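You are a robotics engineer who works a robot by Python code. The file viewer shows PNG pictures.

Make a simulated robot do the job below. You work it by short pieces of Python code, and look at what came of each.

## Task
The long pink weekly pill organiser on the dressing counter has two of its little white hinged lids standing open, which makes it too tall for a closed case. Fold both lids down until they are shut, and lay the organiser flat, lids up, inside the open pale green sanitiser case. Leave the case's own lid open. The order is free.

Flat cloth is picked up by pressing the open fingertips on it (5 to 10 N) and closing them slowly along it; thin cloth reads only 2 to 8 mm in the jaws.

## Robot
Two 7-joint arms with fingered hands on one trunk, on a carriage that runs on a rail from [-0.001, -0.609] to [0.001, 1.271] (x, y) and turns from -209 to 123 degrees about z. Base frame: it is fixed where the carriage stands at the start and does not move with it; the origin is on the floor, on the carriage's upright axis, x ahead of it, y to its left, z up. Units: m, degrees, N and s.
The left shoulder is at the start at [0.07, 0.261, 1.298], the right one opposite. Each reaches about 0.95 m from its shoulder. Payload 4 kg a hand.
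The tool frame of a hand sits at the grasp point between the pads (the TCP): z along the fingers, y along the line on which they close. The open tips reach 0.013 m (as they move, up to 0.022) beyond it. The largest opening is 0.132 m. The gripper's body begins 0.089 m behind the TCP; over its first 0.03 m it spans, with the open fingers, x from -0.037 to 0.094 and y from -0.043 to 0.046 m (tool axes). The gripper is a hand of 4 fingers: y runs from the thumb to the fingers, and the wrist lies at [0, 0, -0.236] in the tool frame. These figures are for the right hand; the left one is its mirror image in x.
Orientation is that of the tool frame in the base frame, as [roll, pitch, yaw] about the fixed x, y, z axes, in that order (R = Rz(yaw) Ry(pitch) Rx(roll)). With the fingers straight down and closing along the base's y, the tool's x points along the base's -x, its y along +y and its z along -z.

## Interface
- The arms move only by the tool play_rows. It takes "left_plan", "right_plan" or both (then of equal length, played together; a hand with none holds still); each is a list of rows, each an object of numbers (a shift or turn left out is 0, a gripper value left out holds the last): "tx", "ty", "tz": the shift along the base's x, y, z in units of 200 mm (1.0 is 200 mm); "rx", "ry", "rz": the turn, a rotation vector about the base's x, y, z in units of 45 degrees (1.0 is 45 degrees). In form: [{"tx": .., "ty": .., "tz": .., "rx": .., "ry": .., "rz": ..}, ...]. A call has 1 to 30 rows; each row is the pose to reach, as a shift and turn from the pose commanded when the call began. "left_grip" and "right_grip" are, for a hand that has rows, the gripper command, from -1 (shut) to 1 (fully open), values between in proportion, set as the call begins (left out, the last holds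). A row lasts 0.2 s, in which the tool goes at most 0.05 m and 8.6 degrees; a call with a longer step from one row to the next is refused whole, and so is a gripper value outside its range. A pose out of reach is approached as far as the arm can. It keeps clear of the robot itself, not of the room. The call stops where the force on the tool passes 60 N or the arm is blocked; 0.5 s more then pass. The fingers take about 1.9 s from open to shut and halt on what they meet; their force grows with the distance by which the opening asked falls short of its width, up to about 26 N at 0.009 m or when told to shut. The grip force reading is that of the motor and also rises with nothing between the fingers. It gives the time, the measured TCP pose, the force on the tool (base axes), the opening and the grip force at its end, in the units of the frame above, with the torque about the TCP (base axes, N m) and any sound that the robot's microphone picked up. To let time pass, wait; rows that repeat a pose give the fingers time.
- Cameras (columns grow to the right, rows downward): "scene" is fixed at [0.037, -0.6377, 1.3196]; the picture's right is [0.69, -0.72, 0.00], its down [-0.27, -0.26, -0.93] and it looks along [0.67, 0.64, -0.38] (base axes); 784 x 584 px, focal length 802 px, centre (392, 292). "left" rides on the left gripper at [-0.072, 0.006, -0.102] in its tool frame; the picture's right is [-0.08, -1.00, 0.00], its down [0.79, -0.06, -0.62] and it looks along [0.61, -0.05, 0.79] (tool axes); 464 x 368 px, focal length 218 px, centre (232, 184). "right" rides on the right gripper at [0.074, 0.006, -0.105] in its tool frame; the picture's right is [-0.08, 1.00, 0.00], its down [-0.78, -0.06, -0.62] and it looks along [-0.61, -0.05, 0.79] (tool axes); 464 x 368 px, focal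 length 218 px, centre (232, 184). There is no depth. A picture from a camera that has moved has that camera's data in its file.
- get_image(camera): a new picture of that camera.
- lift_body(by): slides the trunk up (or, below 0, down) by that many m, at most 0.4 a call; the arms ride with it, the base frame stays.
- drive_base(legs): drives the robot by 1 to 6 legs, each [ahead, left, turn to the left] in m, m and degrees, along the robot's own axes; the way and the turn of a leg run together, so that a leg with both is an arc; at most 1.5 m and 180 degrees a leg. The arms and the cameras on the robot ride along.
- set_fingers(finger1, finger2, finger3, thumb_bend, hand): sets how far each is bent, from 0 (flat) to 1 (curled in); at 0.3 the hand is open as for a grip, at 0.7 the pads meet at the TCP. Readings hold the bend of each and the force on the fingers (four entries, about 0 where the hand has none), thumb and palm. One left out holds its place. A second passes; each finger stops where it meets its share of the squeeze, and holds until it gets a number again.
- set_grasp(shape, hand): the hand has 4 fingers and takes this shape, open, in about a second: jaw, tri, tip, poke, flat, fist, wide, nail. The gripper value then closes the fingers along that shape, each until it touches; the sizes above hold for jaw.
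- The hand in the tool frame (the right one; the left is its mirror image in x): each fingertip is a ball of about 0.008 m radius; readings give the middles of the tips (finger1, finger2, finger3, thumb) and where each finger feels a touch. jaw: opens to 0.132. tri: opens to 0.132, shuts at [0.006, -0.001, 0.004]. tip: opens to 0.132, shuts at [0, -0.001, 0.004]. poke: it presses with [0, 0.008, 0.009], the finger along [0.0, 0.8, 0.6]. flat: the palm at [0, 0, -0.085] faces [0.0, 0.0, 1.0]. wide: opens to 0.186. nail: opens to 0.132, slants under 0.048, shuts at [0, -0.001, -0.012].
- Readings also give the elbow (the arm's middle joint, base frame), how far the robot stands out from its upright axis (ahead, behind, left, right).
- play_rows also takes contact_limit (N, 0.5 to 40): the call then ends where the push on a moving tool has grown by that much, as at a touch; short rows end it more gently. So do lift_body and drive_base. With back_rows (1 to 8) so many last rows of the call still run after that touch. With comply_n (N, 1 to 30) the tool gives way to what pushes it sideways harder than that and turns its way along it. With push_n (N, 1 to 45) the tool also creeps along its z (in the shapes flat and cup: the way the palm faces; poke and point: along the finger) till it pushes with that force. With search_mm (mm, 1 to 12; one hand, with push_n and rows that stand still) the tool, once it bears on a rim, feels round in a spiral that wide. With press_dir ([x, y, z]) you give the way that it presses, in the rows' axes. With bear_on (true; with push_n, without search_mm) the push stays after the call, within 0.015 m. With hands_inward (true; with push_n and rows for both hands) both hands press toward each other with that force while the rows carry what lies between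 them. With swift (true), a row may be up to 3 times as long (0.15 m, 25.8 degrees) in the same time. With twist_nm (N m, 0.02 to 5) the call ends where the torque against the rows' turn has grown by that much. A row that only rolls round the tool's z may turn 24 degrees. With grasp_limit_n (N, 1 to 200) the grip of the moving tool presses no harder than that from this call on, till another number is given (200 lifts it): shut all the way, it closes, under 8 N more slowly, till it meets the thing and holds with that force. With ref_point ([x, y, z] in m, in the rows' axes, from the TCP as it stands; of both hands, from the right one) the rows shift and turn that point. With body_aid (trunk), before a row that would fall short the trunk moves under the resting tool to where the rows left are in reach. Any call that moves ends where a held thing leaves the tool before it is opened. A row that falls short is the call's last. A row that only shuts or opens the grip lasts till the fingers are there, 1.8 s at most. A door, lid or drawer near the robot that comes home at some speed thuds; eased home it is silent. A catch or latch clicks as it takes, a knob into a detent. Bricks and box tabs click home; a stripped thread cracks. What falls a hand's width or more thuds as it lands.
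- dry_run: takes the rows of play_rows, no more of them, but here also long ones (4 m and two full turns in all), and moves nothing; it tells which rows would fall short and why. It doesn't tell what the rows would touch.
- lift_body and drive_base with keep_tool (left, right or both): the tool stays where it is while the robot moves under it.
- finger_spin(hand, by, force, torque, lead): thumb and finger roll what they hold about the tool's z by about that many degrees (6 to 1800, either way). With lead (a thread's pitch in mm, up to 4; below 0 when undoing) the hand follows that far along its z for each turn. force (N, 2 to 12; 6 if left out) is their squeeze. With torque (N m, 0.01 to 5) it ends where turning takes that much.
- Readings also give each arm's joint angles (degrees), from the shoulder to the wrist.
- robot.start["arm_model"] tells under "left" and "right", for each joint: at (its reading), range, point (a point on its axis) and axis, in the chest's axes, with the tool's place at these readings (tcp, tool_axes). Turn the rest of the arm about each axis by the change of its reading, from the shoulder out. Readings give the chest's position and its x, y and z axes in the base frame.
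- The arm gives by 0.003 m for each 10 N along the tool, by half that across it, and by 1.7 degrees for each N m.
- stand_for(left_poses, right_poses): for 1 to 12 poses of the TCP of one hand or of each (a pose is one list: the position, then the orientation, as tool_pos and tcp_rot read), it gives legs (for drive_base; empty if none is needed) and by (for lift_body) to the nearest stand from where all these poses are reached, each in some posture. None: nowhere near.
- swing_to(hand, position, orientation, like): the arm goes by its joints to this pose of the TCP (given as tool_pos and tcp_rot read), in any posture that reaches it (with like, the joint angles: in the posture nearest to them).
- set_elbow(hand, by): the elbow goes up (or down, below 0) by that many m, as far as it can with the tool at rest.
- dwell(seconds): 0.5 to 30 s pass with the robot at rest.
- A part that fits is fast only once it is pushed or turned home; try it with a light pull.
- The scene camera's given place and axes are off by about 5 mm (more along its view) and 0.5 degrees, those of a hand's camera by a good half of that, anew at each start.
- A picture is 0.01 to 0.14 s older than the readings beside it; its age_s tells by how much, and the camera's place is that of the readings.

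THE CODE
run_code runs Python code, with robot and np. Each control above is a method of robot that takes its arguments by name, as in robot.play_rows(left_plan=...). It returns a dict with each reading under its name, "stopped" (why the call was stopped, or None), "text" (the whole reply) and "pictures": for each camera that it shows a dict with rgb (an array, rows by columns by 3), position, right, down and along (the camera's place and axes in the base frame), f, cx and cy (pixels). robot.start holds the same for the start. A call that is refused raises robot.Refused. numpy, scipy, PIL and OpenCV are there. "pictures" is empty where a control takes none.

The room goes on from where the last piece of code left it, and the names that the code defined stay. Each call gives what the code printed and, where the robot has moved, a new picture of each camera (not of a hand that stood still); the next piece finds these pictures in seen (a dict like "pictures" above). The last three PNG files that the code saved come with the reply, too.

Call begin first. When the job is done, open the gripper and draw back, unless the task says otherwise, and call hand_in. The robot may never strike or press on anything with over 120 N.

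Request:
begin()

```text
The code runs in /workdir/runs/start0.
t: 0.0
left_tool_pos: [0.5572, -0.0303, 1.201]
left_tcp_rot: [179.9, -0.1, -179.9]
left_force: [-0.3, 0.0, 0.2]
left_torque: [0.02, 0.02, 0.0]
left_width: 0.1316
left_grip_force: 0.0
left_shape: jaw
left_bend: [0.3, 0.3, 0.3, 0.3]
left_finger forces: [0.0, 0.1, 0.0, 0.1, 0.0, 0.0]
left_fingertips: [[-0.0229, 0.0743, 0.005], [-0.0003, 0.0739, 0.0049], [0.0226, 0.0739, 0.005], [-0.0002, -0.076, 0.0039]]
left_joint angles: [111.8, 6.4, -102.8, 68.2, -66.2, 89.0, -30.8]
left_elbow: [0.4196, 0.2697, 1.4311]
right_tool_pos: [0.4156, -0.3727, 1.1984]
right_tcp_rot: [180.0, 0.1, 179.9]
right_force: [0.3, 0.1, -0.9]
right_torque: [-0.01, 0.02, 0.0]
right_width: 0.1319
right_grip_force: 0.1
right_shape: jaw
right_bend: [0.3, 0.3, 0.3, 0.3]
right_finger forces: [0.0, 0.0, 0.0, 0.1, 0.0, 0.0]
right_fingertips: [[0.0226, 0.0734, 0.0052], [0.0005, 0.0735, 0.0051], [-0.0228, 0.0734, 0.0049], [-0.0001, -0.0758, 0.0037]]
right_joint angles: [-11.7, 127.7, 10.6, 114.6, -56.9, 72.4, 116.9]
right_elbow: [0.1477, -0.5522, 1.5178]
trunk travel left (down, up): [-0.775, 0.165]
robot x, y, heading: [0.0015, 0.0032, -0.1]
stands out: [0.66, 0.218, 1.481, 0.82]
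chest position: [-0.0001, 0.0001, 1.2969]
chest axes: [[1.0, 0.0, 0.0], [0.0, 1.0, 0.0], [0.0, 0.0, 1.0]]
at 0 s; pictures: scene, right, left
```

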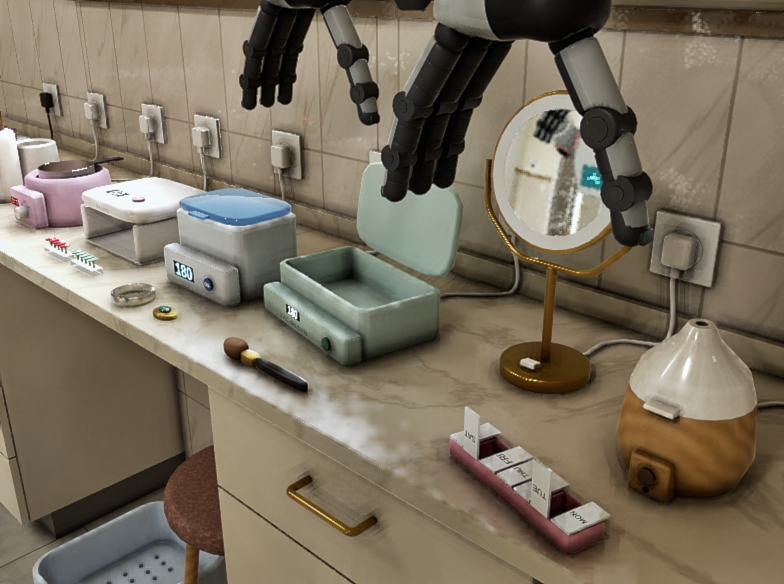

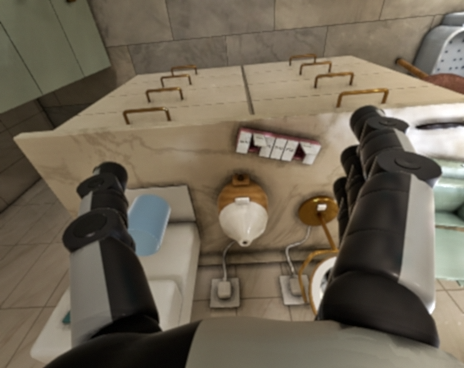

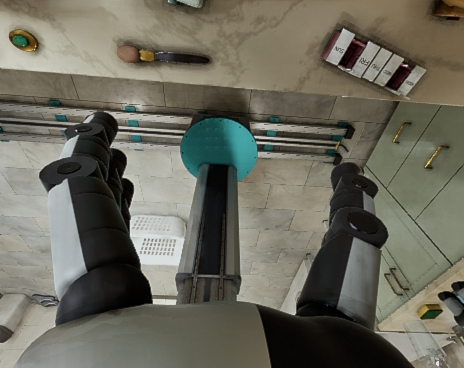

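```python
from PIL import Image
import json
print(robot.start.keys())
for k,p in robot.start['pictures'].items():
    print(k,{a:(np.round(b,4).tolist() if a!='rgb' else b.shape) for a,b in p.items()})
print(robot.start['arm_model'])
def crop(p,box,s,name):
    im=Image.fromarray(p['rgb'] if isinstance(p,dict) else p).crop(box)
    im=im.resize((int(im.width*s),int(im.height*s)),Image.LANCZOS); im.save(name)
P0=robot.start['pictures']
crop(P0['scene'],(430,390,630,570),5,'a.png')
crop(P0['scene'],(240,150,480,380),4,'b.png')
crop(P0['left'],(310,10,440,110),7,'c.png')
```

```text
dict_keys(['stopped', 'text', 't', 'left_tool_pos', 'left_tcp_rot', 'left_force', 'left_torque', 'left_width', 'left_grip_force', 'left_shape', 'left_bend', 'left_finger forces', 'left_fingertips', 'left_joint angles', 'left_elbow', 'right_tool_pos', 'right_tcp_rot', 'right_force', 'right_torque', 'right_width', 'right_grip_force', 'right_shape', 'right_bend', 'right_finger forces', 'right_fingertips', 'right_joint angles', 'right_elbow', 'trunk travel left (down, up)', 'robot x, y, heading', 'stands out', 'chest position', 'chest axes', 'pictures', 'arm_model'])
scene {'position': [0.037, -0.6377, 1.3196], 'right': [0.6941, -0.7199, 0.0], 'down': [-0.2715, -0.2618, -0.9261], 'along': [0.6667, 0.6428, -0.3772], 'f': 802.3, 'cx': 392.0, 'cy': 292.0, 'age_s': 0.083, 'rgb': (584, 784, 3)}
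right {'position': [0.344, -0.3664, 1.3034], 'right': [0.0779, 0.997, 0.0], 'down': [0.7849, -0.0614, 0.6165], 'along': [0.6147, -0.048, -0.7873], 'f': 218.5, 'cx': 232.0, 'cy': 184.0, 'age_s': 0.073, 'rgb': (368, 464, 3)}
left {'position': [0.6306, -0.024, 1.3022], 'right': [0.0781, -0.9969, -0.0005], 'down': [-0.7852, -0.0618, 0.6162], 'along': [-0.6144, -0.0478, -0.7876], 'f': 218.5, 'cx': 232.0, 'cy': 184.0, 'age_s': 0.092, 'rgb': (368, 464, 3)}
{'left': {'at': [111.81, 6.39, -102.81, 68.21, -66.16, 89.02, -30.76], 'range': [[-66.0, 170.0], [-23.0, 147.0], [-147.0, 147.0], [2.0, 144.0], [-164.0, 164.0], [-115.0, 115.0], [-172.0, 172.0]], 'point': [[0.07, 0.1879, 0.0], [0.07, 0.261, 0.0], [0.1731, 0.2734, 0.0413], [0.4195, 0.2721, 0.1324], [0.4984, 0.1958, 0.1433], [0.558, -0.0303, 0.1395], [0.558, -0.0303, 0.0845]], 'axis': [[0.0, -1.0, 0.0], [-0.3715, 0.0, 0.9284], [-0.9227, -0.1112, -0.3692], [0.3394, 0.2204, -0.9145], [-0.5125, 0.8585, 0.0167], [0.8587, 0.5125, 0.0002], [-0.0004, 0.0003, 1.0]], 'slides': [False, False, False, False, False, False, False], 'tcp': [0.5581, -0.0303, -0.0968], 'tool_axes': [[-1.0, -0.0013, -0.0004], [-0.0013, 1.0, -0.0003], [0.0004, -0.0003, -1.0]]}, 'right': {'at': [-11.74, 127.73, 10.58, 114.56, -56.87, 72.44, 116.87], 'range': [[-66.0, 170.0], [-23.0, 147.0], [-147.0, 147.0], [2.0, 144.0], [-164.0, 164.0], [-115.0, 115.0], [-172.0, 172.0]], 'point': [[0.07, -0.188, 0.0], [0.07, -0.2611, 0.0], [0.0839, -0.3495, 0.067], [0.1475, -0.5522, 0.2214], [0.2539, -0.5277, 0.2059], [0.4157, -0.3731, 0.1381], [0.4157, -0.3731, 0.0831]], 'axis': [[0.0, -1.0, 0.0], [-0.9791, 0.0, 0.2035], [0.1245, -0.7909, 0.5992], [-0.0216, 0.6016, 0.7985], [0.8505, 0.431, -0.3016], [-0.452, 0.892, 0.0001], [0.0001, 0.0001, -1.0]], 'slides': [False, False, False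, False, False, False, False], 'tcp': [0.4157, -0.3731, -0.0983], 'tool_axes': [[-1.0, 0.0001, -0.0001], [0.0001, 1.0, 0.0001], [0.0001, 0.0001, -1.0]]}}
at 0 s; pictures: a.png, b.png, c.png
```

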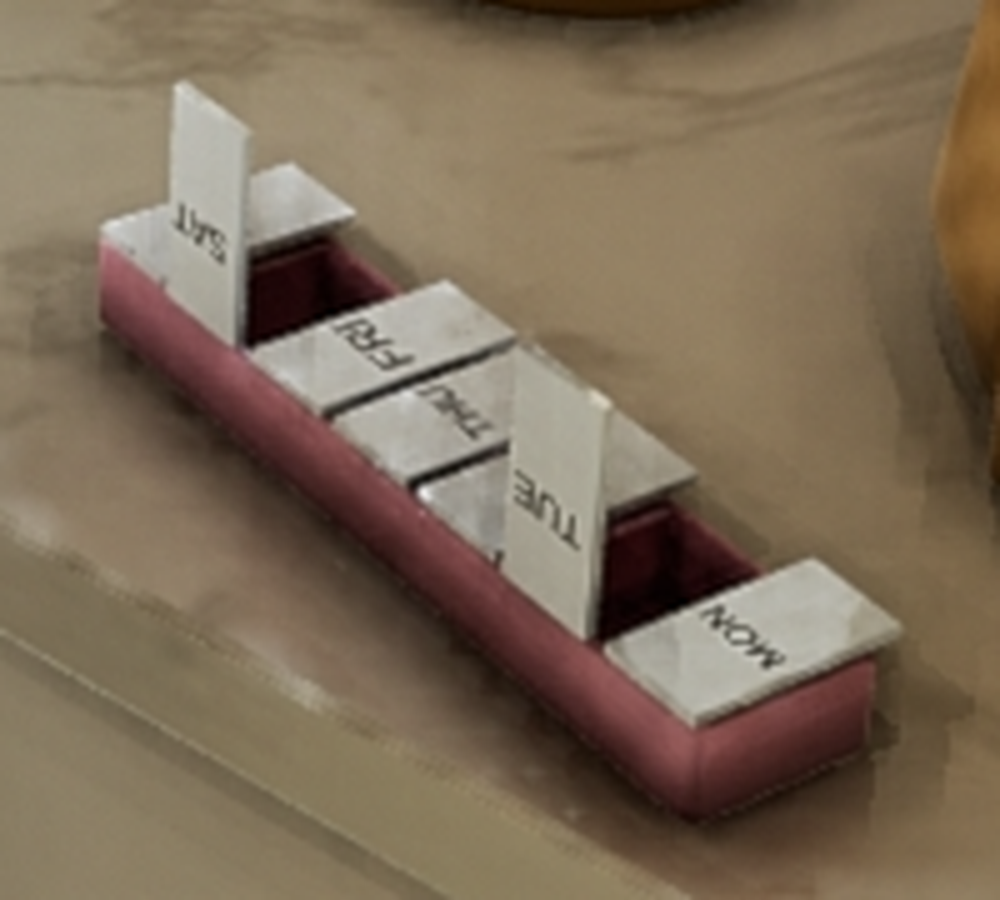

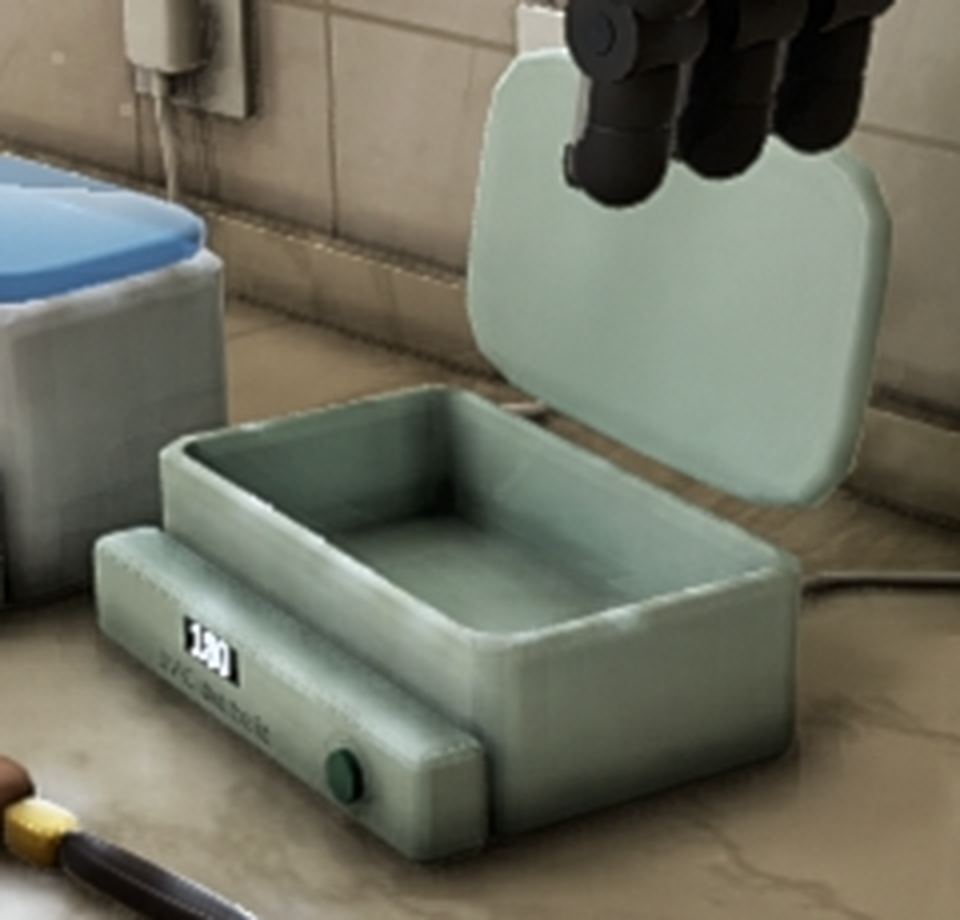

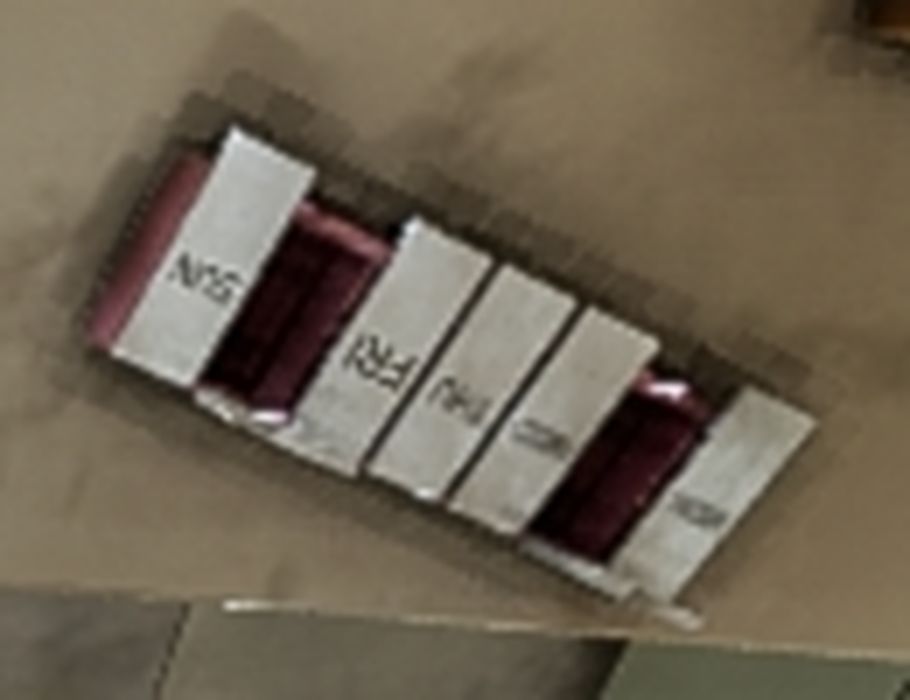

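```python
def ray(p,uv):
    d=np.array(p['along'])+np.array(p['right'])*(uv[0]-p['cx'])/p['f']+np.array(p['down'])*(uv[1]-p['cy'])/p['f']
    return np.array(p['position'],float),d/np.linalg.norm(d)
def tri(*obs):
    A=np.zeros((3,3));b=np.zeros(3);rs=[ray(*o) for o in obs]
    for o,d in rs:
        M=np.eye(3)-np.outer(d,d);A+=M;b+=M@o
    x=np.linalg.solve(A,b)
    return x,[round(float(np.linalg.norm(np.cross(x-o,d))),4) for o,d in rs]
def onz(p,uv,z):
    o,d=ray(p,uv);return o+d*(z-o[2])/d[2]
def proj(p,X):
    v=np.array(X)-np.array(p['position']);z=v@np.array(p['along'])
    return np.array([p['cx']+p['f']*(v@np.array(p['right']))/z,p['cy']+p['f']*(v@np.array(p['down']))/z])
np.set_printoptions(precision=4,suppress=True,linewidth=150)
S=P0['scene'];L=P0['left'];Rr=P0['right']
a=lambda x,y:(430+x/5,390+y/5)
c=lambda x,y:(310+x/7,10+y/7)
for n,s,l in [('SUN++',(292,163),(233,127)),('SUN+-',(355,213),(316,171)),('SUN-+',(103,228),(112,352)),('MON+-',(900,630),(817,425)),('MON++',(815,560),(750,385)),('MON--',(695,722),(668,612)),('FRI++',(445,280),(413,217)),('WED+-',(697,475),(658,343)),('TUEtop-',(608,400),(700,622))]:
    print(n,*tri((S,a(*s)),(L,c(*l))))
crop(Rr,(220,110,340,180),8,'a.png')
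crop(Rr,(300,90,464,300),4,'b.png')
```

```text
SUN++ [ 0.6277 -0.2043  0.8754] [0.0031, 0.0031]
SUN+- [ 0.6209 -0.2261  0.8759] [0.0027, 0.0027]
SUN-+ [ 0.5814 -0.1919  0.8755] [0.0028, 0.0028]
MON+- [ 0.579  -0.3752  0.8751] [0.0026, 0.0026]
MON++ [ 0.5865 -0.3537  0.8745] [0.0029, 0.0029]
MON-- [ 0.5325 -0.363   0.8758] [0.0027, 0.0027]
FRI++ [ 0.6141 -0.2532  0.8751] [0.0029, 0.0029]
WED+- [ 0.5934 -0.325   0.875 ] [0.0026, 0.0026]
TUEtop- [ 0.5417 -0.3355  0.9222] [0.0027, 0.0027]
at 0 s; pictures: a.png, b.png
```

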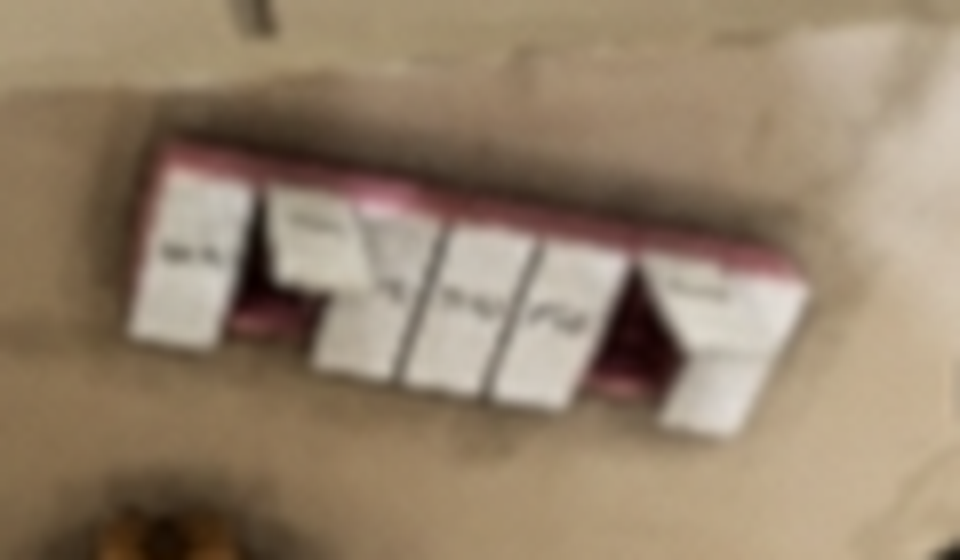

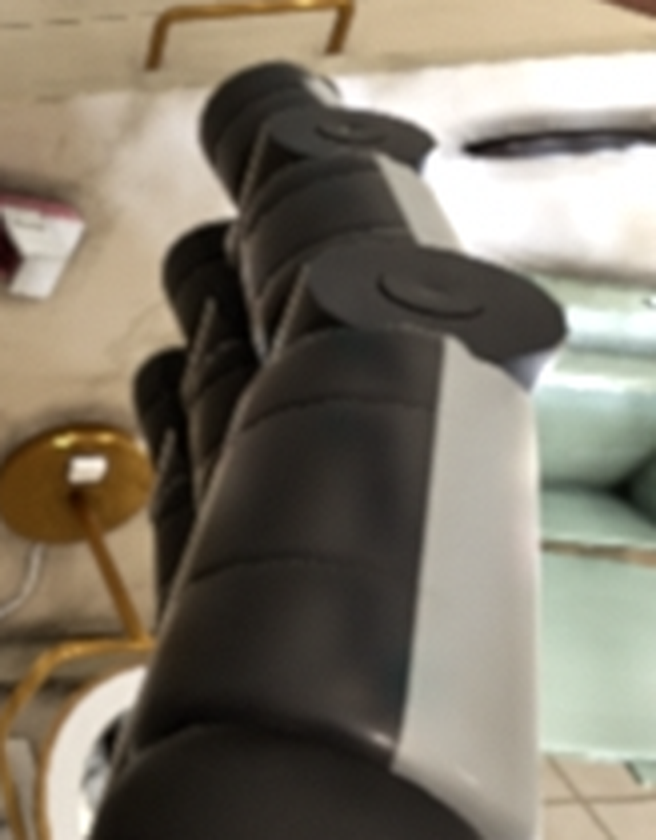

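```python
b=lambda x,y:(240+x/4,150+y/4)
r=lambda x,y:(220+x/8,110+y/8)
for n,s,l,rr in [('SUN++',(292,163),(233,127),(735,438)),('SUN+-',(355,213),(316,171),(660,425)),('SUN-+',(103,228),(112,352),(808,287)),('MON+-',(900,630),(817,425),(128,335)),('MON++',(815,560),(750,385),(213,352)),('MON--',(695,722),(668,612),(168,168))]:
    print(n,*tri((S,a(*s)),(L,c(*l)),(Rr,r(*rr))), tri((L,c(*l)),(Rr,r(*rr))))
def vert(p,uv,xy):
    o,d=ray(p,uv);t=((np.array(xy[:2])-o[:2])@d[:2])/(d[:2]@d[:2]);return o+t*d
print(vert(S,a(700,822),(0.5325,-0.363)))
zc=0.853
for n,bt,tp in [('FR',(495,835),(485,648)),('BR',(795,755),(797,560))]:
    B=onz(S,b(*bt),zc);print(n,B,vert(S,b(*tp),B))
for n,tp in [('FL',(163,447)),('BL',(445,385)),('BR',(797,560)),('FR',(485,648))]:
    print(n,onz(S,b(*tp),0.92))
print('mirror',tri((S,(545,361)),(Rr,(319,213))), 'diff',tri((S,(702,324)),(Rr,(244,243))))
print('mirror top',vert(S,(555,92),(0.78,-0.15)))
print('edge',onz(S,(210,372),zc),onz(S,(568,570),zc),onz(L,(0,68),zc),onz(L,(460,105),zc))
```

```text
SUN++ [ 0.6296 -0.2039  0.8772] [0.0025, 0.0048, 0.0042] (array([ 0.6286, -0.2026,  0.8808]), [0.0041, 0.0041])
SUN+- [ 0.623  -0.2259  0.8776] [0.0022, 0.0047, 0.0044] (array([ 0.6221, -0.2246,  0.8811]), [0.0041, 0.0041])
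SUN-+ [ 0.5831 -0.1914  0.877 ] [0.0025, 0.004, 0.0032] (array([ 0.5823, -0.1902,  0.8802]), [0.0031, 0.0031])
MON+- [ 0.5816 -0.3752  0.8766] [0.0016, 0.0051, 0.0052] (array([ 0.5812, -0.3734,  0.8797]), [0.0049, 0.0049])
MON++ [ 0.5891 -0.3529  0.8762] [0.0024, 0.0051, 0.005] (array([ 0.5883, -0.3505,  0.8804]), [0.0045, 0.0045])
MON-- [ 0.5347 -0.3625  0.8768] [0.002, 0.0044, 0.0037] (array([ 0.5342, -0.3606,  0.8798]), [0.0036, 0.0036])
[ 0.5349 -0.3673  0.857 ]
FR [0.6735 0.0262 0.853 ] [0.6719 0.0278 0.9183]
BR [ 0.7851 -0.004   0.853 ] [ 0.7846 -0.0033  0.9239]
FL [0.7149 0.2408 0.92  ]
BL [0.8339 0.2176 0.92  ]
BR [0.7919 0.003  0.92  ]
FR [0.6692 0.025  0.92  ]
mirror (array([ 0.8142, -0.1532,  0.8615]), [0.0005, 0.0005]) diff (array([ 0.7383, -0.3702,  1.0069]), [0.0018, 0.0018])
mirror top [ 0.7849 -0.1577  1.1946]
edge [0.5161 0.1374 0.853 ] [ 0.5215 -0.3742  0.853 ] [0.5175 0.3967 0.853 ] [ 0.52   -0.4975  0.853 ]
at 0 s; pictures: none, as the robot has not moved
```

```python
from scipy.spatial.transform import Rotation as Ro, Slerp
st=dict(robot.start)
def upd(r):
    for k,v in r.items():
        if k not in('pictures',): st[k]=v
    return r
def pose(h): return np.array(st[h+'_tool_pos'],float),Ro.from_euler('xyz',st[h+'_tcp_rot'],degrees=True)
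def mkrows(h,wps,step=0.04,astep=7.0,hold=0):
    p0,R0=pose(h);rows=[];pp,Rp=p0,R0
    for p,R in wps:
        p=pp if p is None else np.array(p,float);R=Rp if R is None else R
        rv=(R*Rp.inv()).as_rotvec()
        n=max(1,int(np.ceil(max(np.linalg.norm(p-pp)/step,np.degrees(np.linalg.norm(rv))/astep))))
        for i in range(1,n+1):
            q=pp+(p-pp)*i/n;Q=Ro.from_rotvec(rv*i/n)*Rp
            t=(q-p0)/0.2;w=np.degrees((Q*R0.inv()).as_rotvec())/45
            rows.append(dict(zip(['tx','ty','tz','rx','ry','rz'],map(float,[*t,*w]))))
        pp,Rp=p,R
    return rows+[rows[-1]]*hold
def show(h,r=None):
    print(h,'t',st['t'],'pos',st[h+'_tool_pos'],'rot',st[h+'_tcp_rot'],'F',st[h+'_force'],'w',st[h+'_width'],'ff',st[h+'_finger forces'],'j',st[h+'_joint angles'],'stop',st['stopped'])
def go(h,wps,step=0.04,astep=7.0,hold=0,grip=None,verbose=False,**kw):
    rows=mkrows(h,wps,step,astep,hold)
    if grip is not None: kw[h+'_grip']=grip
    r=upd(robot.play_rows(**{h+'_plan':rows},**kw))
    if verbose: print(r['text'])
    else:
        show(h)
        known=[l for l in r['text'].split('\n') if not any(l.startswith(k) for k in('left_','right_','t:','trunk tr','robot x','stands out','chest'))]
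        if known: print('  >>',known)
    return r
def dry(h,wps):
    r=robot.dry_run(**{h+'_plan':mkrows(h,wps,0.2,30)});print(r['text'])
def Rdown(yaw): return Ro.from_euler('z',yaw,degrees=True)*Ro.from_euler('xyz',[180,0,180],degrees=True)
Rlook=Ro.from_euler('y',-38,degrees=True)*Rdown(0)
print(Rlook.as_matrix())
dry('left',[((0.60,0.10,1.19),None),((0.72,0.12,1.14),Rlook)])
```

```text
[[-0.788   0.      0.6157]
 [ 0.      1.      0.    ]
 [-0.6157  0.     -0.788 ]]
every row is in reach
left fingertips at the last pose, as now bent (base frame): [[0.742, 0.194, 1.15], [0.724, 0.194, 1.136], [0.706, 0.194, 1.122], [0.723, 0.044, 1.137]]
at 0 s; pictures: scene
```

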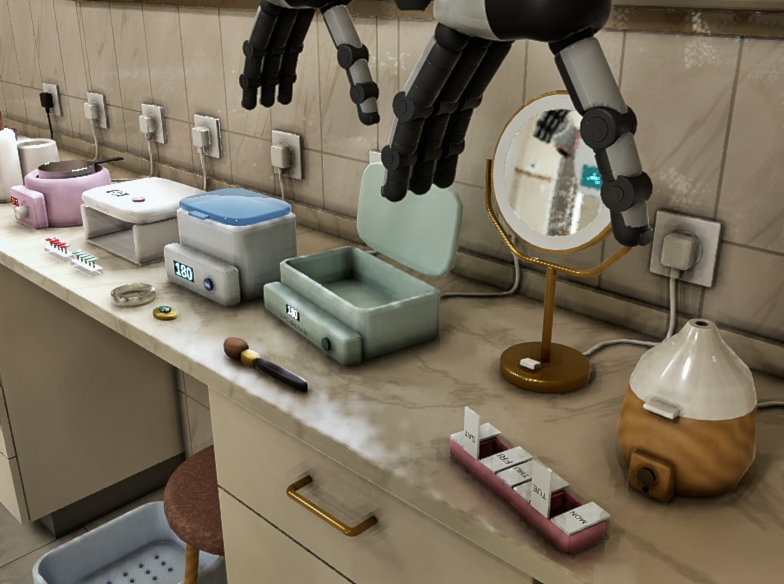

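```python
r=go('left',[((0.60,0.10,1.19),None),((0.72,0.12,1.13),Rlook)],verbose=True)
print(r['pictures'].keys())
Lc=robot.get_image(camera='left')['pictures']['left']
print({k:v for k,v in Lc.items() if k!='rgb'})
crop(Lc,(112,70,352,250),4,'a.png')
```

```text
t: 2.5
left_tool_pos: [0.7208, 0.1194, 1.1304]
left_tcp_rot: [-179.5, 37.9, 180.0]
left_force: [0.4, 0.4, 0.8]
left_torque: [0.0, -0.02, 0.01]
left_width: 0.1316
left_grip_force: 0.1
left_shape: jaw
left_bend: [0.3, 0.3, 0.3, 0.3]
left_finger forces: [0.1, 0.0, 0.0, 0.1, 0.1, 0.0]
left_fingertips: [[-0.0229, 0.0743, 0.005], [-0.0003, 0.0739, 0.0049], [0.0226, 0.0739, 0.005], [-0.0002, -0.076, 0.0039]]
left_joint angles: [109.5, 25.1, -111.6, 83.5, -105.2, 59.4, -24.3]
left_elbow: [0.4053, 0.3925, 1.4013]
right_tool_pos: [0.4158, -0.3724, 1.1985]
right_tcp_rot: [180.0, 0.1, 179.9]
right_force: [0.6, -0.6, 0.6]
right_torque: [-0.03, 0.02, 0.01]
right_width: 0.1319
right_grip_force: 0.0
right_shape: jaw
right_bend: [0.3, 0.3, 0.3, 0.3]
right_finger forces: [0.1, 0.0, 0.0, 0.0, 0.1, 0.1]
right_fingertips: [[0.0226, 0.0734, 0.0052], [0.0005, 0.0735, 0.0051], [-0.0228, 0.0734, 0.0049], [-0.0001, -0.0758, 0.0037]]
right_joint angles: [-11.6, 127.8, 10.7, 114.5, -56.7, 72.7, 116.8]
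right_elbow: [0.1461, -0.5506, 1.519]
left joints allow a turn about the tool's z of: [150.0, -200.0]
trunk travel left (down, up): [-0.775, 0.165]
robot x, y, heading: [0.0015, 0.0032, -0.1]
stands out: [0.755, 0.219, 1.481, 0.82]
chest position: [-0.0002, -0.0001, 1.2953]
chest axes: [[1.0, 0.0001, -0.0002], [-0.0001, 1.0, -0.0003], [0.0002, 0.0003, 1.0]]
dict_keys([])
{'position': array([0.716 , 0.1253, 1.2539]), 'right': array([ 0.0542, -0.997 ,  0.0547]), 'down': array([-0.9986, -0.054 ,  0.0059]), 'along': array([-0.0029, -0.055 , -0.9984]), 'f': 218.5, 'cx': 232.0, 'cy': 184.0, 'age_s': 0.089}
at 2 s; pictures: scene, left, a.png
```

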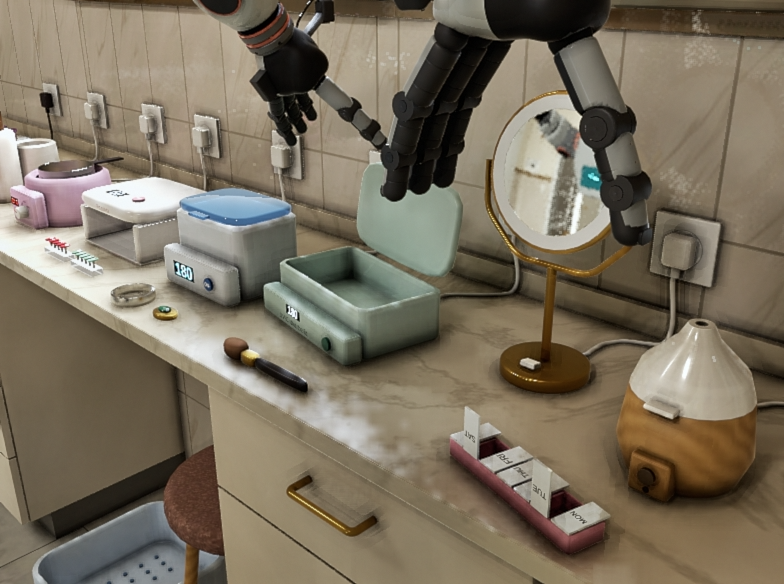

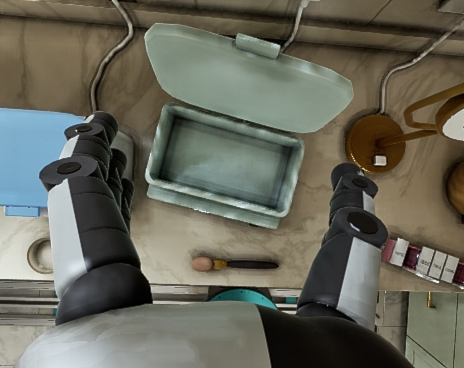

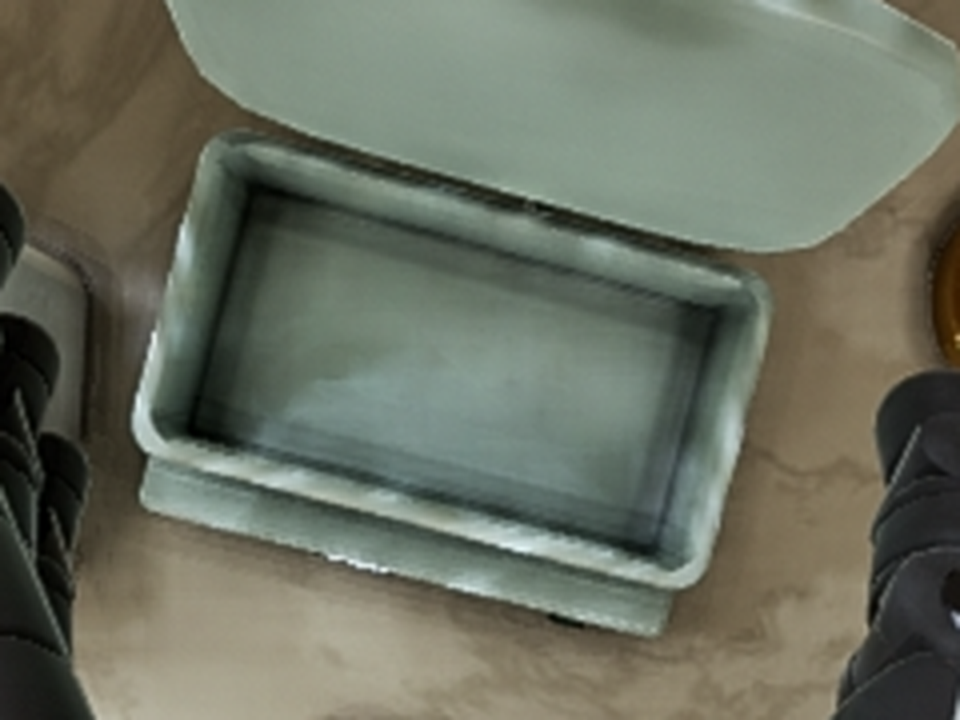

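```python
e=lambda x,y:(112+x/4,70+y/4)
for n,s,l in [('inFL',(183,445),(160,437)),('inBL',(445,393),(228,148)),('inBR',(775,563),(757,287)),('inFR',(485,633),(690,568)),('floorBL',(448,512),(250,185))]:
    print(n,*tri((S,b(*s)),(Lc,e(*l))))
for z in (0.92,):
  for n,l in [('FL',(155,437)),('BL',(225,143)),('BR',(760,285)),('FR',(692,572))]: print(n,onz(Lc,e(*l),z))
for z in (0.86,0.865):
  q=np.array([onz(Lc,e(*l),z) for l in [(190,432),(250,185),(722,310),(657,555)]]);print(q,q.mean(0),np.linalg.norm(q-np.roll(q,1,0),axis=1))
  d=(q[0]-q[3]+q[1]-q[2]);print(np.degrees(np.arctan2(d[0],d[1])))
print('lid',tri((S,b(875,180)),(Lc,(351,82))),tri((S,b(520,55)),(Lc,(154,24))))
print('mirror',tri((S,(531,363)),(Lc,(380,160))))
```

```text
inFL [0.7148 0.2269 0.9241] [0.0012, 0.0012]
inBL [0.8249 0.2077 0.9214] [0.0002, 0.0002]
inBR [0.7849 0.0044 0.9213] [0.0017, 0.0017]
inFR [0.6743 0.0261 0.9236] [0.0029, 0.0029]
floorBL [0.8263 0.2095 0.872 ] [0.0003, 0.0003]
FL [0.7156 0.2292 0.92  ]
BL [0.8273 0.2091 0.92  ]
BR [0.7873 0.0016 0.92  ]
FR [0.6745 0.0222 0.92  ]
[[ 0.7185  0.2327  0.86  ]
 [ 0.8295  0.2123  0.86  ]
 [ 0.7876 -0.0036  0.86  ]
 [ 0.6741  0.0203  0.86  ]] [0.7524 0.1154 0.86  ] [0.217  0.1129 0.2199 0.116 ]
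11.405060974067679
[[ 0.7185  0.2314  0.865 ]
 [ 0.8281  0.2112  0.865 ]
 [ 0.7867 -0.0019  0.865 ]
 [ 0.6746  0.0216  0.865 ]] [0.752  0.1156 0.865 ] [0.2143 0.1114 0.2171 0.1145]
11.405060974067675
lid (array([0.8232, 0.0009, 1.0438]), [0.0006, 0.0006]) (array([0.8562, 0.1946, 1.049 ]), [0.002, 0.002])
mirror (array([ 0.7728, -0.1597,  0.8762]), [0.0006, 0.0006])
at 2 s; pictures: none, as the robot has not moved
```

```python
r=upd(robot.set_grasp(shape='poke',hand='right'))
print(st['right_fingertips'],st['right_bend'])
r=go('left',[((0.62,0.05,1.15),Rlook)])
```

```text
[[0.0227, 0.009, -0.0315], [-0.0003, 0.0105, -0.0288], [-0.0232, 0.0089, -0.0306], [0.0006, 0.0043, 0.0039]] [0.81, 0.79, 0.81, 0.33]
left t 5.5 pos [0.6198, 0.0512, 1.1479] rot [179.6, 38.2, -180.0] F [-0.5, 0.4, 0.5] w 0.1317 ff [0.0, 0.1, 0.1, 0.1, 0.0, 0.1] j [114.9, 19.1, -109.8, 99.1, -107.4, 69.2, -4.5] stop None
  >> ["left joints allow a turn about the tool's z of: [170.0, -210.0]"]
at 6 s; pictures: scene, right, left
```

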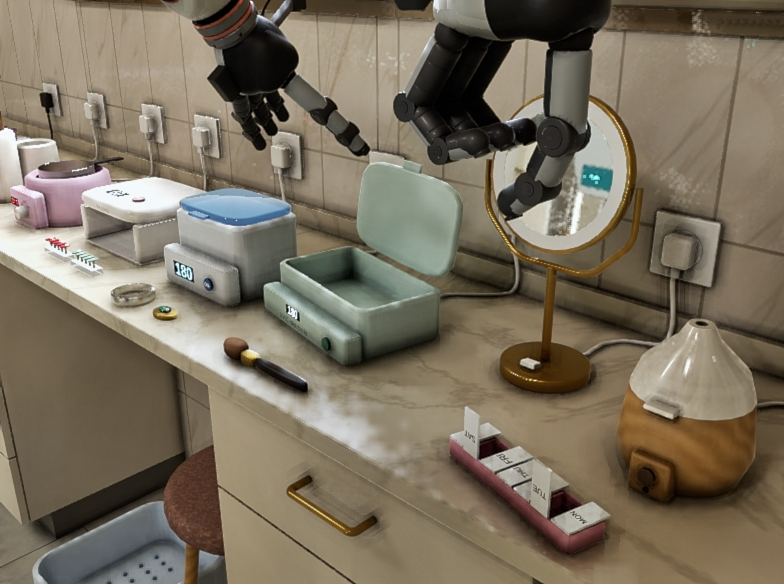

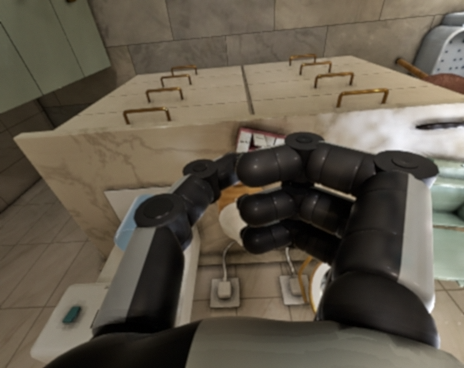

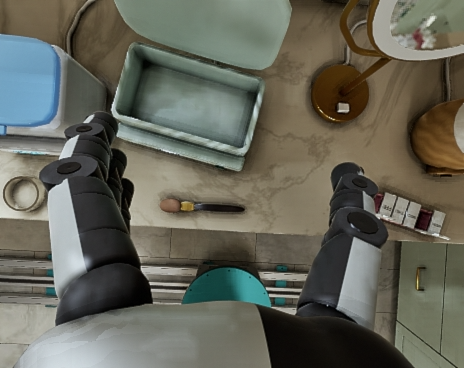

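```python
A=np.array([0.5340,-0.3627,0.8755]);v=np.array([0.2727,0.9621,0]);u=np.array([0.9621,-0.2727,0]);ez=np.array([0,0,1.])
Rp=Rdown(-105.8)
tipoff=np.array([0.0006,0.0043,0.0039])
def tcp_for(s,uu,zz,R=Rp): return A+s*v+uu*u+zz*ez-R.apply(tipoff)
sT,sS=0.0376,0.1403
dry('right',[(None,Rdown(90)),(None,Rdown(180)),((0.48,-0.31,1.15),Rdown(254.2)),(tcp_for(sT,-0.03,0.033),None),(tcp_for(sT,0.033,0.008),None),(tcp_for(sS,0.033,0.008),None)])
dry('right',[((0.48,-0.31,1.15),Rdown(-105.8)),(tcp_for(sT,-0.03,0.033),None),(tcp_for(sT,0.033,0.008),None),(tcp_for(sS,0.033,0.008),None)])
```

```text
right hand would fall short: row 7, 8, 9, 10, 11, 12, 13, 14 (row 7: joint 2, 7 at its end (1 is at the shoulder); short by 0.001 m and 108.0 degrees; another posture of the arm reaches the last pose; with body_aid the robot looks for a place from which the rows are in reach)
right fingertips at the last pose, as now bent (base frame): [[0.616, -0.218, 0.921], [0.61, -0.24, 0.921], [0.604, -0.262, 0.921], [0.599, -0.237, 0.884]]
right hand would fall short: row 3, 4, 5, 6, 7, 8 (row 3: joint 2, 7 at its end (1 is at the shoulder); short by 0.014 m and 14.0 degrees; another posture of the arm reaches the last pose; with body_aid the robot looks for a place from which the rows are in reach)
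right fingertips at the last pose, as now bent (base frame): [[0.616, -0.218, 0.921], [0.61, -0.24, 0.921], [0.604, -0.262, 0.921], [0.599, -0.237, 0.884]]
at 6 s; pictures: scene
```

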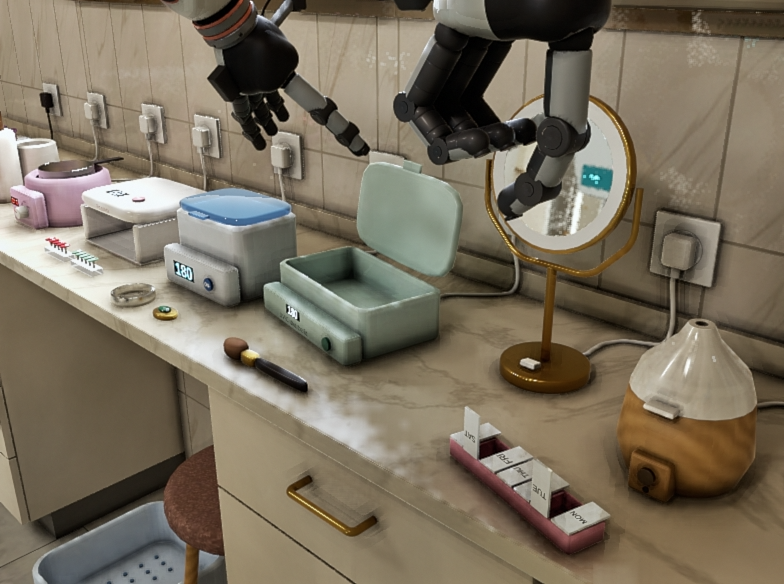

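```python
from scipy.optimize import least_squares
AM=robot.start['arm_model']
def fk(h,q,chest=None):
    m=AM[h];Rm=np.eye(3);t=np.zeros(3);pts=[]
    for i in range(7):
        p=np.array(m['point'][i]);ax=np.array(m['axis'][i]);ax=ax/np.linalg.norm(ax)
        pts.append(Rm@p+t)
        Ri=Ro.from_rotvec(ax*np.radians(q[i]-m['at'][i])).as_matrix()
        t=t+Rm@(p-Ri@p);Rm=Rm@Ri
    cp,cR=chest if chest is not None else (np.array(st['chest position']),np.array(st['chest axes']).T)
    return cp+cR@(Rm@np.array(m['tcp'])+t),Ro.from_matrix(cR@Rm@np.array(m['tool_axes']).T),[cp+cR@p for p in pts]
print(fk('left',st['left_joint angles'])[0],st['left_tool_pos'])
def iks(h,p,R,chest=None,n=30,seed=0):
    rg=np.array(AM[h]['range']);rs=np.random.RandomState(seed);out=[]
    for k in range(n):
        q0=rg[:,0]+(rg[:,1]-rg[:,0])*(0.15+0.7*rs.rand(7))
        def f(q):
            P,Q,_=fk(h,q,chest);return np.r_[(P-p)*10,(Q*R.inv()).as_rotvec(),0.02*((q-rg.mean(1))/(rg[:,1]-rg[:,0])*2)**3]
        s=least_squares(f,q0,bounds=(rg[:,0],rg[:,1]),max_nfev=60)
        if np.linalg.norm(s.fun[:6])<0.01 and not any(np.abs(s.x-o).max()<10 for o in out): out.append(s.x)
    return out
for p in [np.array([0.48,-0.31,1.15]),tcp_for(sT,0.033,0.008)]:
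  for q in iks('right',p,Rp,n=10): print(np.round(q),fk('right',q)[2][3])
  print()
```

```text
[0.6191 0.0512 1.1489] [0.6198, 0.0512, 1.1479]
[ 109.   60. -101.  106.  -79.   93. -119.] [ 0.2716 -0.5678  1.3638]
[112.  62. -99. 129. 104. -92.  82.] [ 0.2601 -0.5739  1.3693]
[ -40.  130.   36.  107.  -64.   72. -126.] [ 0.2516 -0.5352  1.4752]

[  74.   50.  -93.   80.  -98.   73. -133.] [ 0.3204 -0.527   1.2251]
[ 68.  52. -89. 104.  73. -77.  69.] [ 0.304  -0.5352  1.2043]
[108. -17. 147. 104.  81.  37. 122.] [ 0.4217 -0.1663  1.3833]
[ 44.  46. -55. 103.  60. -95.  62.] [ 0.2753 -0.5078  1.1097]
[  33.  -13.   18.   87.  -23. -115.   -3.] [ 0.294  -0.1841  1.0102]
at 6 s; pictures: none, as the robot has not moved
```

```python
r=upd(robot.swing_to(hand='right',position=[0.44,-0.33,1.17],orientation=Rp.as_euler('xyz',degrees=True).tolist(),like=[109,60,-101,106,-79,93,-119]))
show('right');print(st['right_elbow'])
dry('right',[(tcp_for(sT,-0.03,0.033),None),(tcp_for(sT,0.033,0.008),None),(tcp_for(sS,0.033,0.008),None)])
```

```text
right t 10.1 pos [0.4407, -0.3297, 1.1701] rot [179.9, 0.2, 74.1] F [-0.6, 0.3, -0.4] w 0.0 ff [0.0, 0.1, 0.0, 0.1, 0.0, 0.0] j [107.0, 66.3, -93.3, 112.3, -79.1, 98.9, -117.6] stop None
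[0.2392, -0.5902, 1.3481]
every row is in reach
right fingertips at the last pose, as now bent (base frame): [[0.616, -0.217, 0.92], [0.61, -0.239, 0.92], [0.603, -0.262, 0.92], [0.599, -0.236, 0.883]]
at 10 s; pictures: scene, right
```

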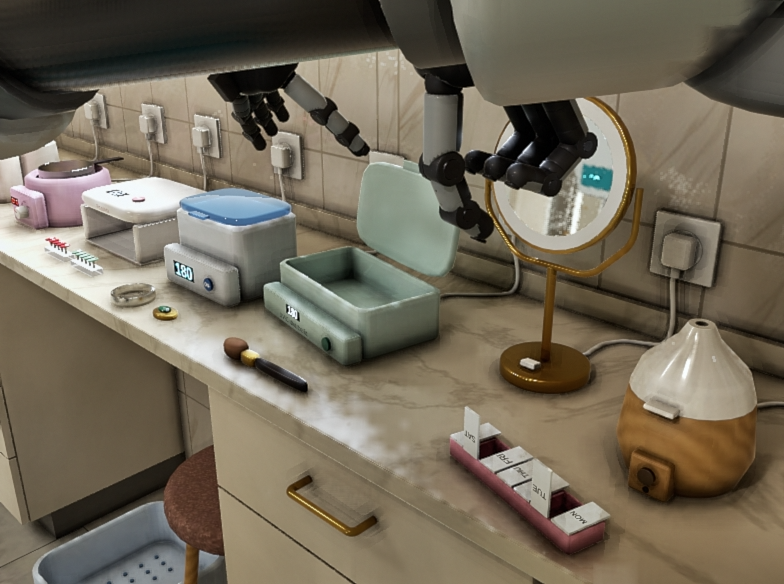

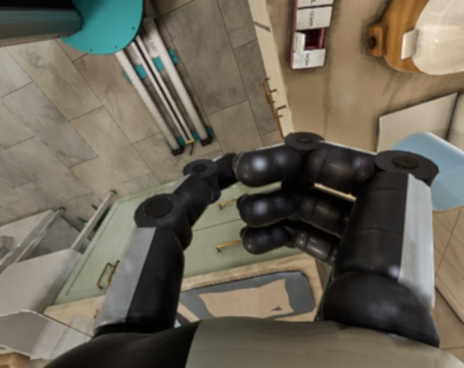

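```python
r=go('right',[(tcp_for(sT,-0.04,0.12),Rp),(tcp_for(sT,-0.035,0.06),None)],step=0.03,hold=1)
print(st['right_elbow'],st['right_fingertips'])
def snap(c): return robot.get_image(camera=c)['pictures'][c]
R1=snap('right');S1=snap('scene')
crop(R1,(130,30,370,230),4,'a.png')
crop(S1,(380,330,660,584),3.5,'b.png')
```

```text
right t 12.4 pos [0.5074, -0.3178, 0.9389] rot [-179.9, -0.1, 74.0] F [-0.9, -1.2, 0.5] w 0.0 ff [0.0, 0.1, 0.0, 0.0, 0.1, 0.0] j [86.7, 56.9, -104.7, 98.9, -94.6, 73.0, -121.2] stop None
  >> ["right joints allow a turn about the tool's z of: [290.0, -50.0]"]
[0.3003, -0.5572, 1.274] [[0.0223, 0.0108, -0.0321], [0.0, 0.0102, -0.033], [-0.0234, 0.0108, -0.0334], [0.0006, 0.0001, 0.0036]]
at 12 s; pictures: scene, right, a.png, b.png
```

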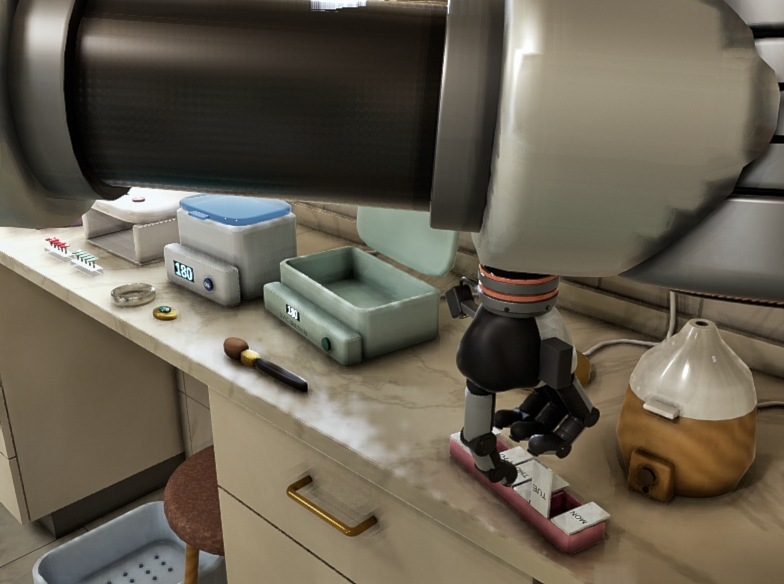

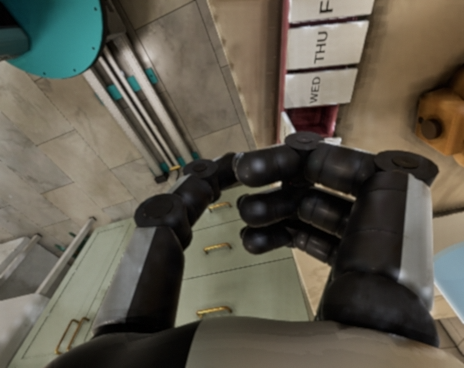

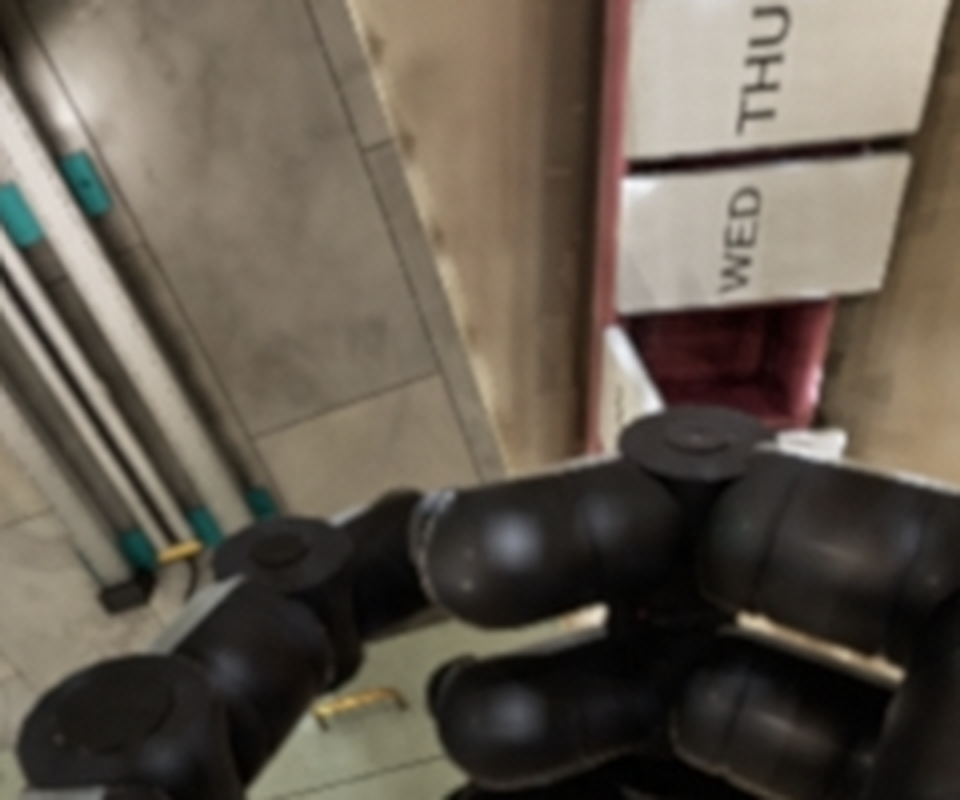

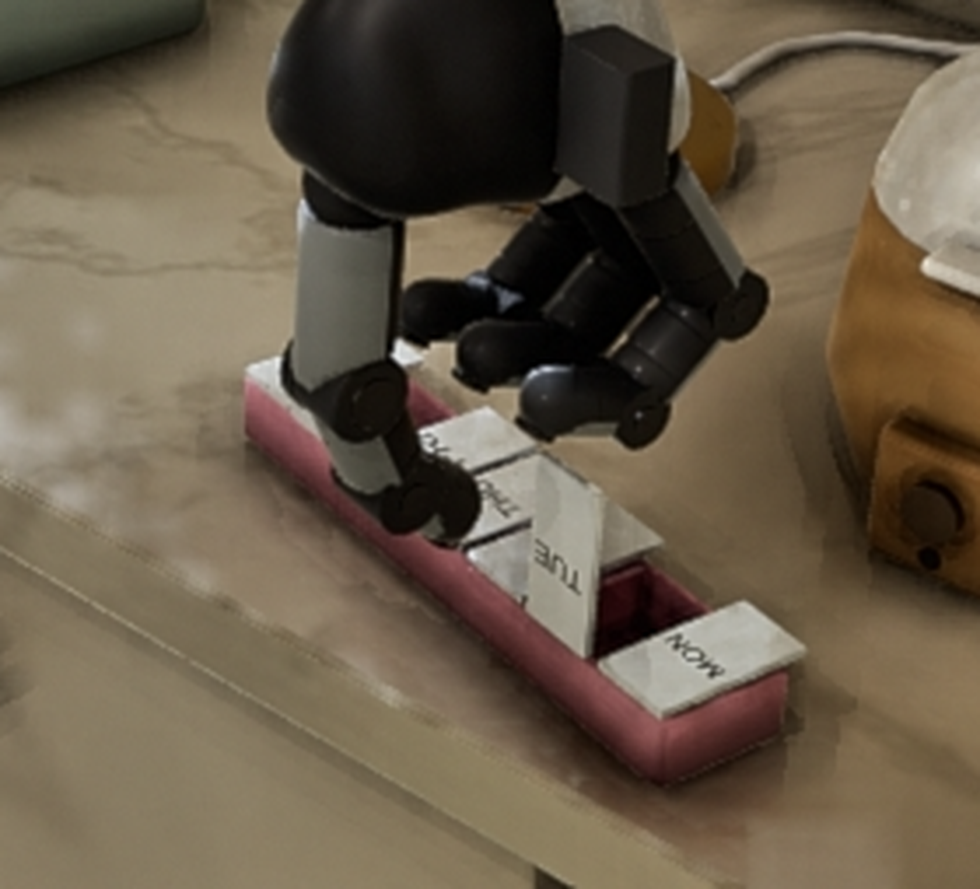

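```python
tipoff=np.array(st['right_fingertips'][3])
def tcp_for(s,uu,zz,R=Rp): return A+s*v+uu*u+zz*ez-R.apply(tipoff)
def loc(X): d=np.array(X)-A;return np.array([d@v,d@u,d[2]])
g=lambda x,y:(130+x/4,30+y/4)
h=lambda x,y:(380+x/3.5,330+y/3.5)
for n,l in [('WED-+',(622,178)),('WED++',(910,153)),('WED+-',(882,290)),('WED--',(616,314)),('THU+-',(918,131))]:
    print(n,loc(onz(R1,g(*l),0.8755)))
x,er=tri((R1,g(882,290)),(S1,h(665,545)));print(x,loc(x),er)
x,er=tri((R1,g(882,290)),(L,c(658,343)));print(x,loc(x),er)
p,R=pose('right');T=p+R.apply(tipoff);print(loc(T),(proj(S1,T)-[380,330])*3.5,(proj(R1,T)-[130,30])*4)
for f in st['right_fingertips'][:3]: print((proj(S1,p+R.apply(f))-[380,330])*3.5,(proj(R1,p+R.apply(f))-[130,30])*4)
```

```text
WED-+ [0.0744 0.0038 0.    ]
WED++ [0.0745 0.0532 0.    ]
WED+- [0.0511 0.0544 0.    ]
WED-- [0.0504 0.0044 0.    ]
THU+- [0.0779 0.0536 0.    ]
[ 0.5987 -0.3272  0.8748] [ 0.0518  0.0526 -0.0007] [0.002, 0.002]
[ 0.5939 -0.3193  0.8861] [0.0581 0.0458 0.0106] [0.0039, 0.0039]
[ 0.0366 -0.0377  0.0598] [447.4762 476.2326] [402.2112 563.4853]
[435.8147 292.395 ] [488.3418 581.6151]
[492.566  332.6678] [487.0811 739.4969]
[559.7278 378.03  ] [494.9619 863.3172]
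at 12 s; pictures: none, as the robot has not moved
```

```python
def tip(hn='right'):
    p,R=pose(hn);return loc(p+R.apply(st[hn+'_fingertips'][3]))
r=go('right',[(tcp_for(sT,-0.025,0.035),Rp)],step=0.015)
r=go('right',[(tcp_for(sT,0.013,0.034),Rp)],step=0.004,contact_limit=3)
print(tip())
S2=snap('scene');crop(S2,(420,380,660,584),4,'b.png')
```

```text
right t 13.3 pos [0.517, -0.3186, 0.9142] rot [-180.0, -0.2, 74.6] F [0.1, 0.0, 0.6] w 0.0 ff [0.0, 0.1, 0.0, 0.0, 0.0, 0.0] j [83.0, 54.9, -104.6, 94.4, -95.8, 70.0, -123.6] stop None
  >> ["right joints allow a turn about the tool's z of: [290.0, -40.0]"]
right t 16.0 pos [0.5574, -0.3308, 0.9129] rot [179.9, -0.1, 74.1] F [0.7, 0.5, -0.3] w 0.0 ff [0.0, 0.0, 0.0, 0.1, 0.2, 0.0] j [82.3, 51.8, -103.2, 85.2, -93.3, 70.4, -129.6] stop None
  >> ["right joints allow a turn about the tool's z of: [300.0, -40.0]"]
[0.0377 0.0139 0.0338]
at 16 s; pictures: scene, right, b.png
```

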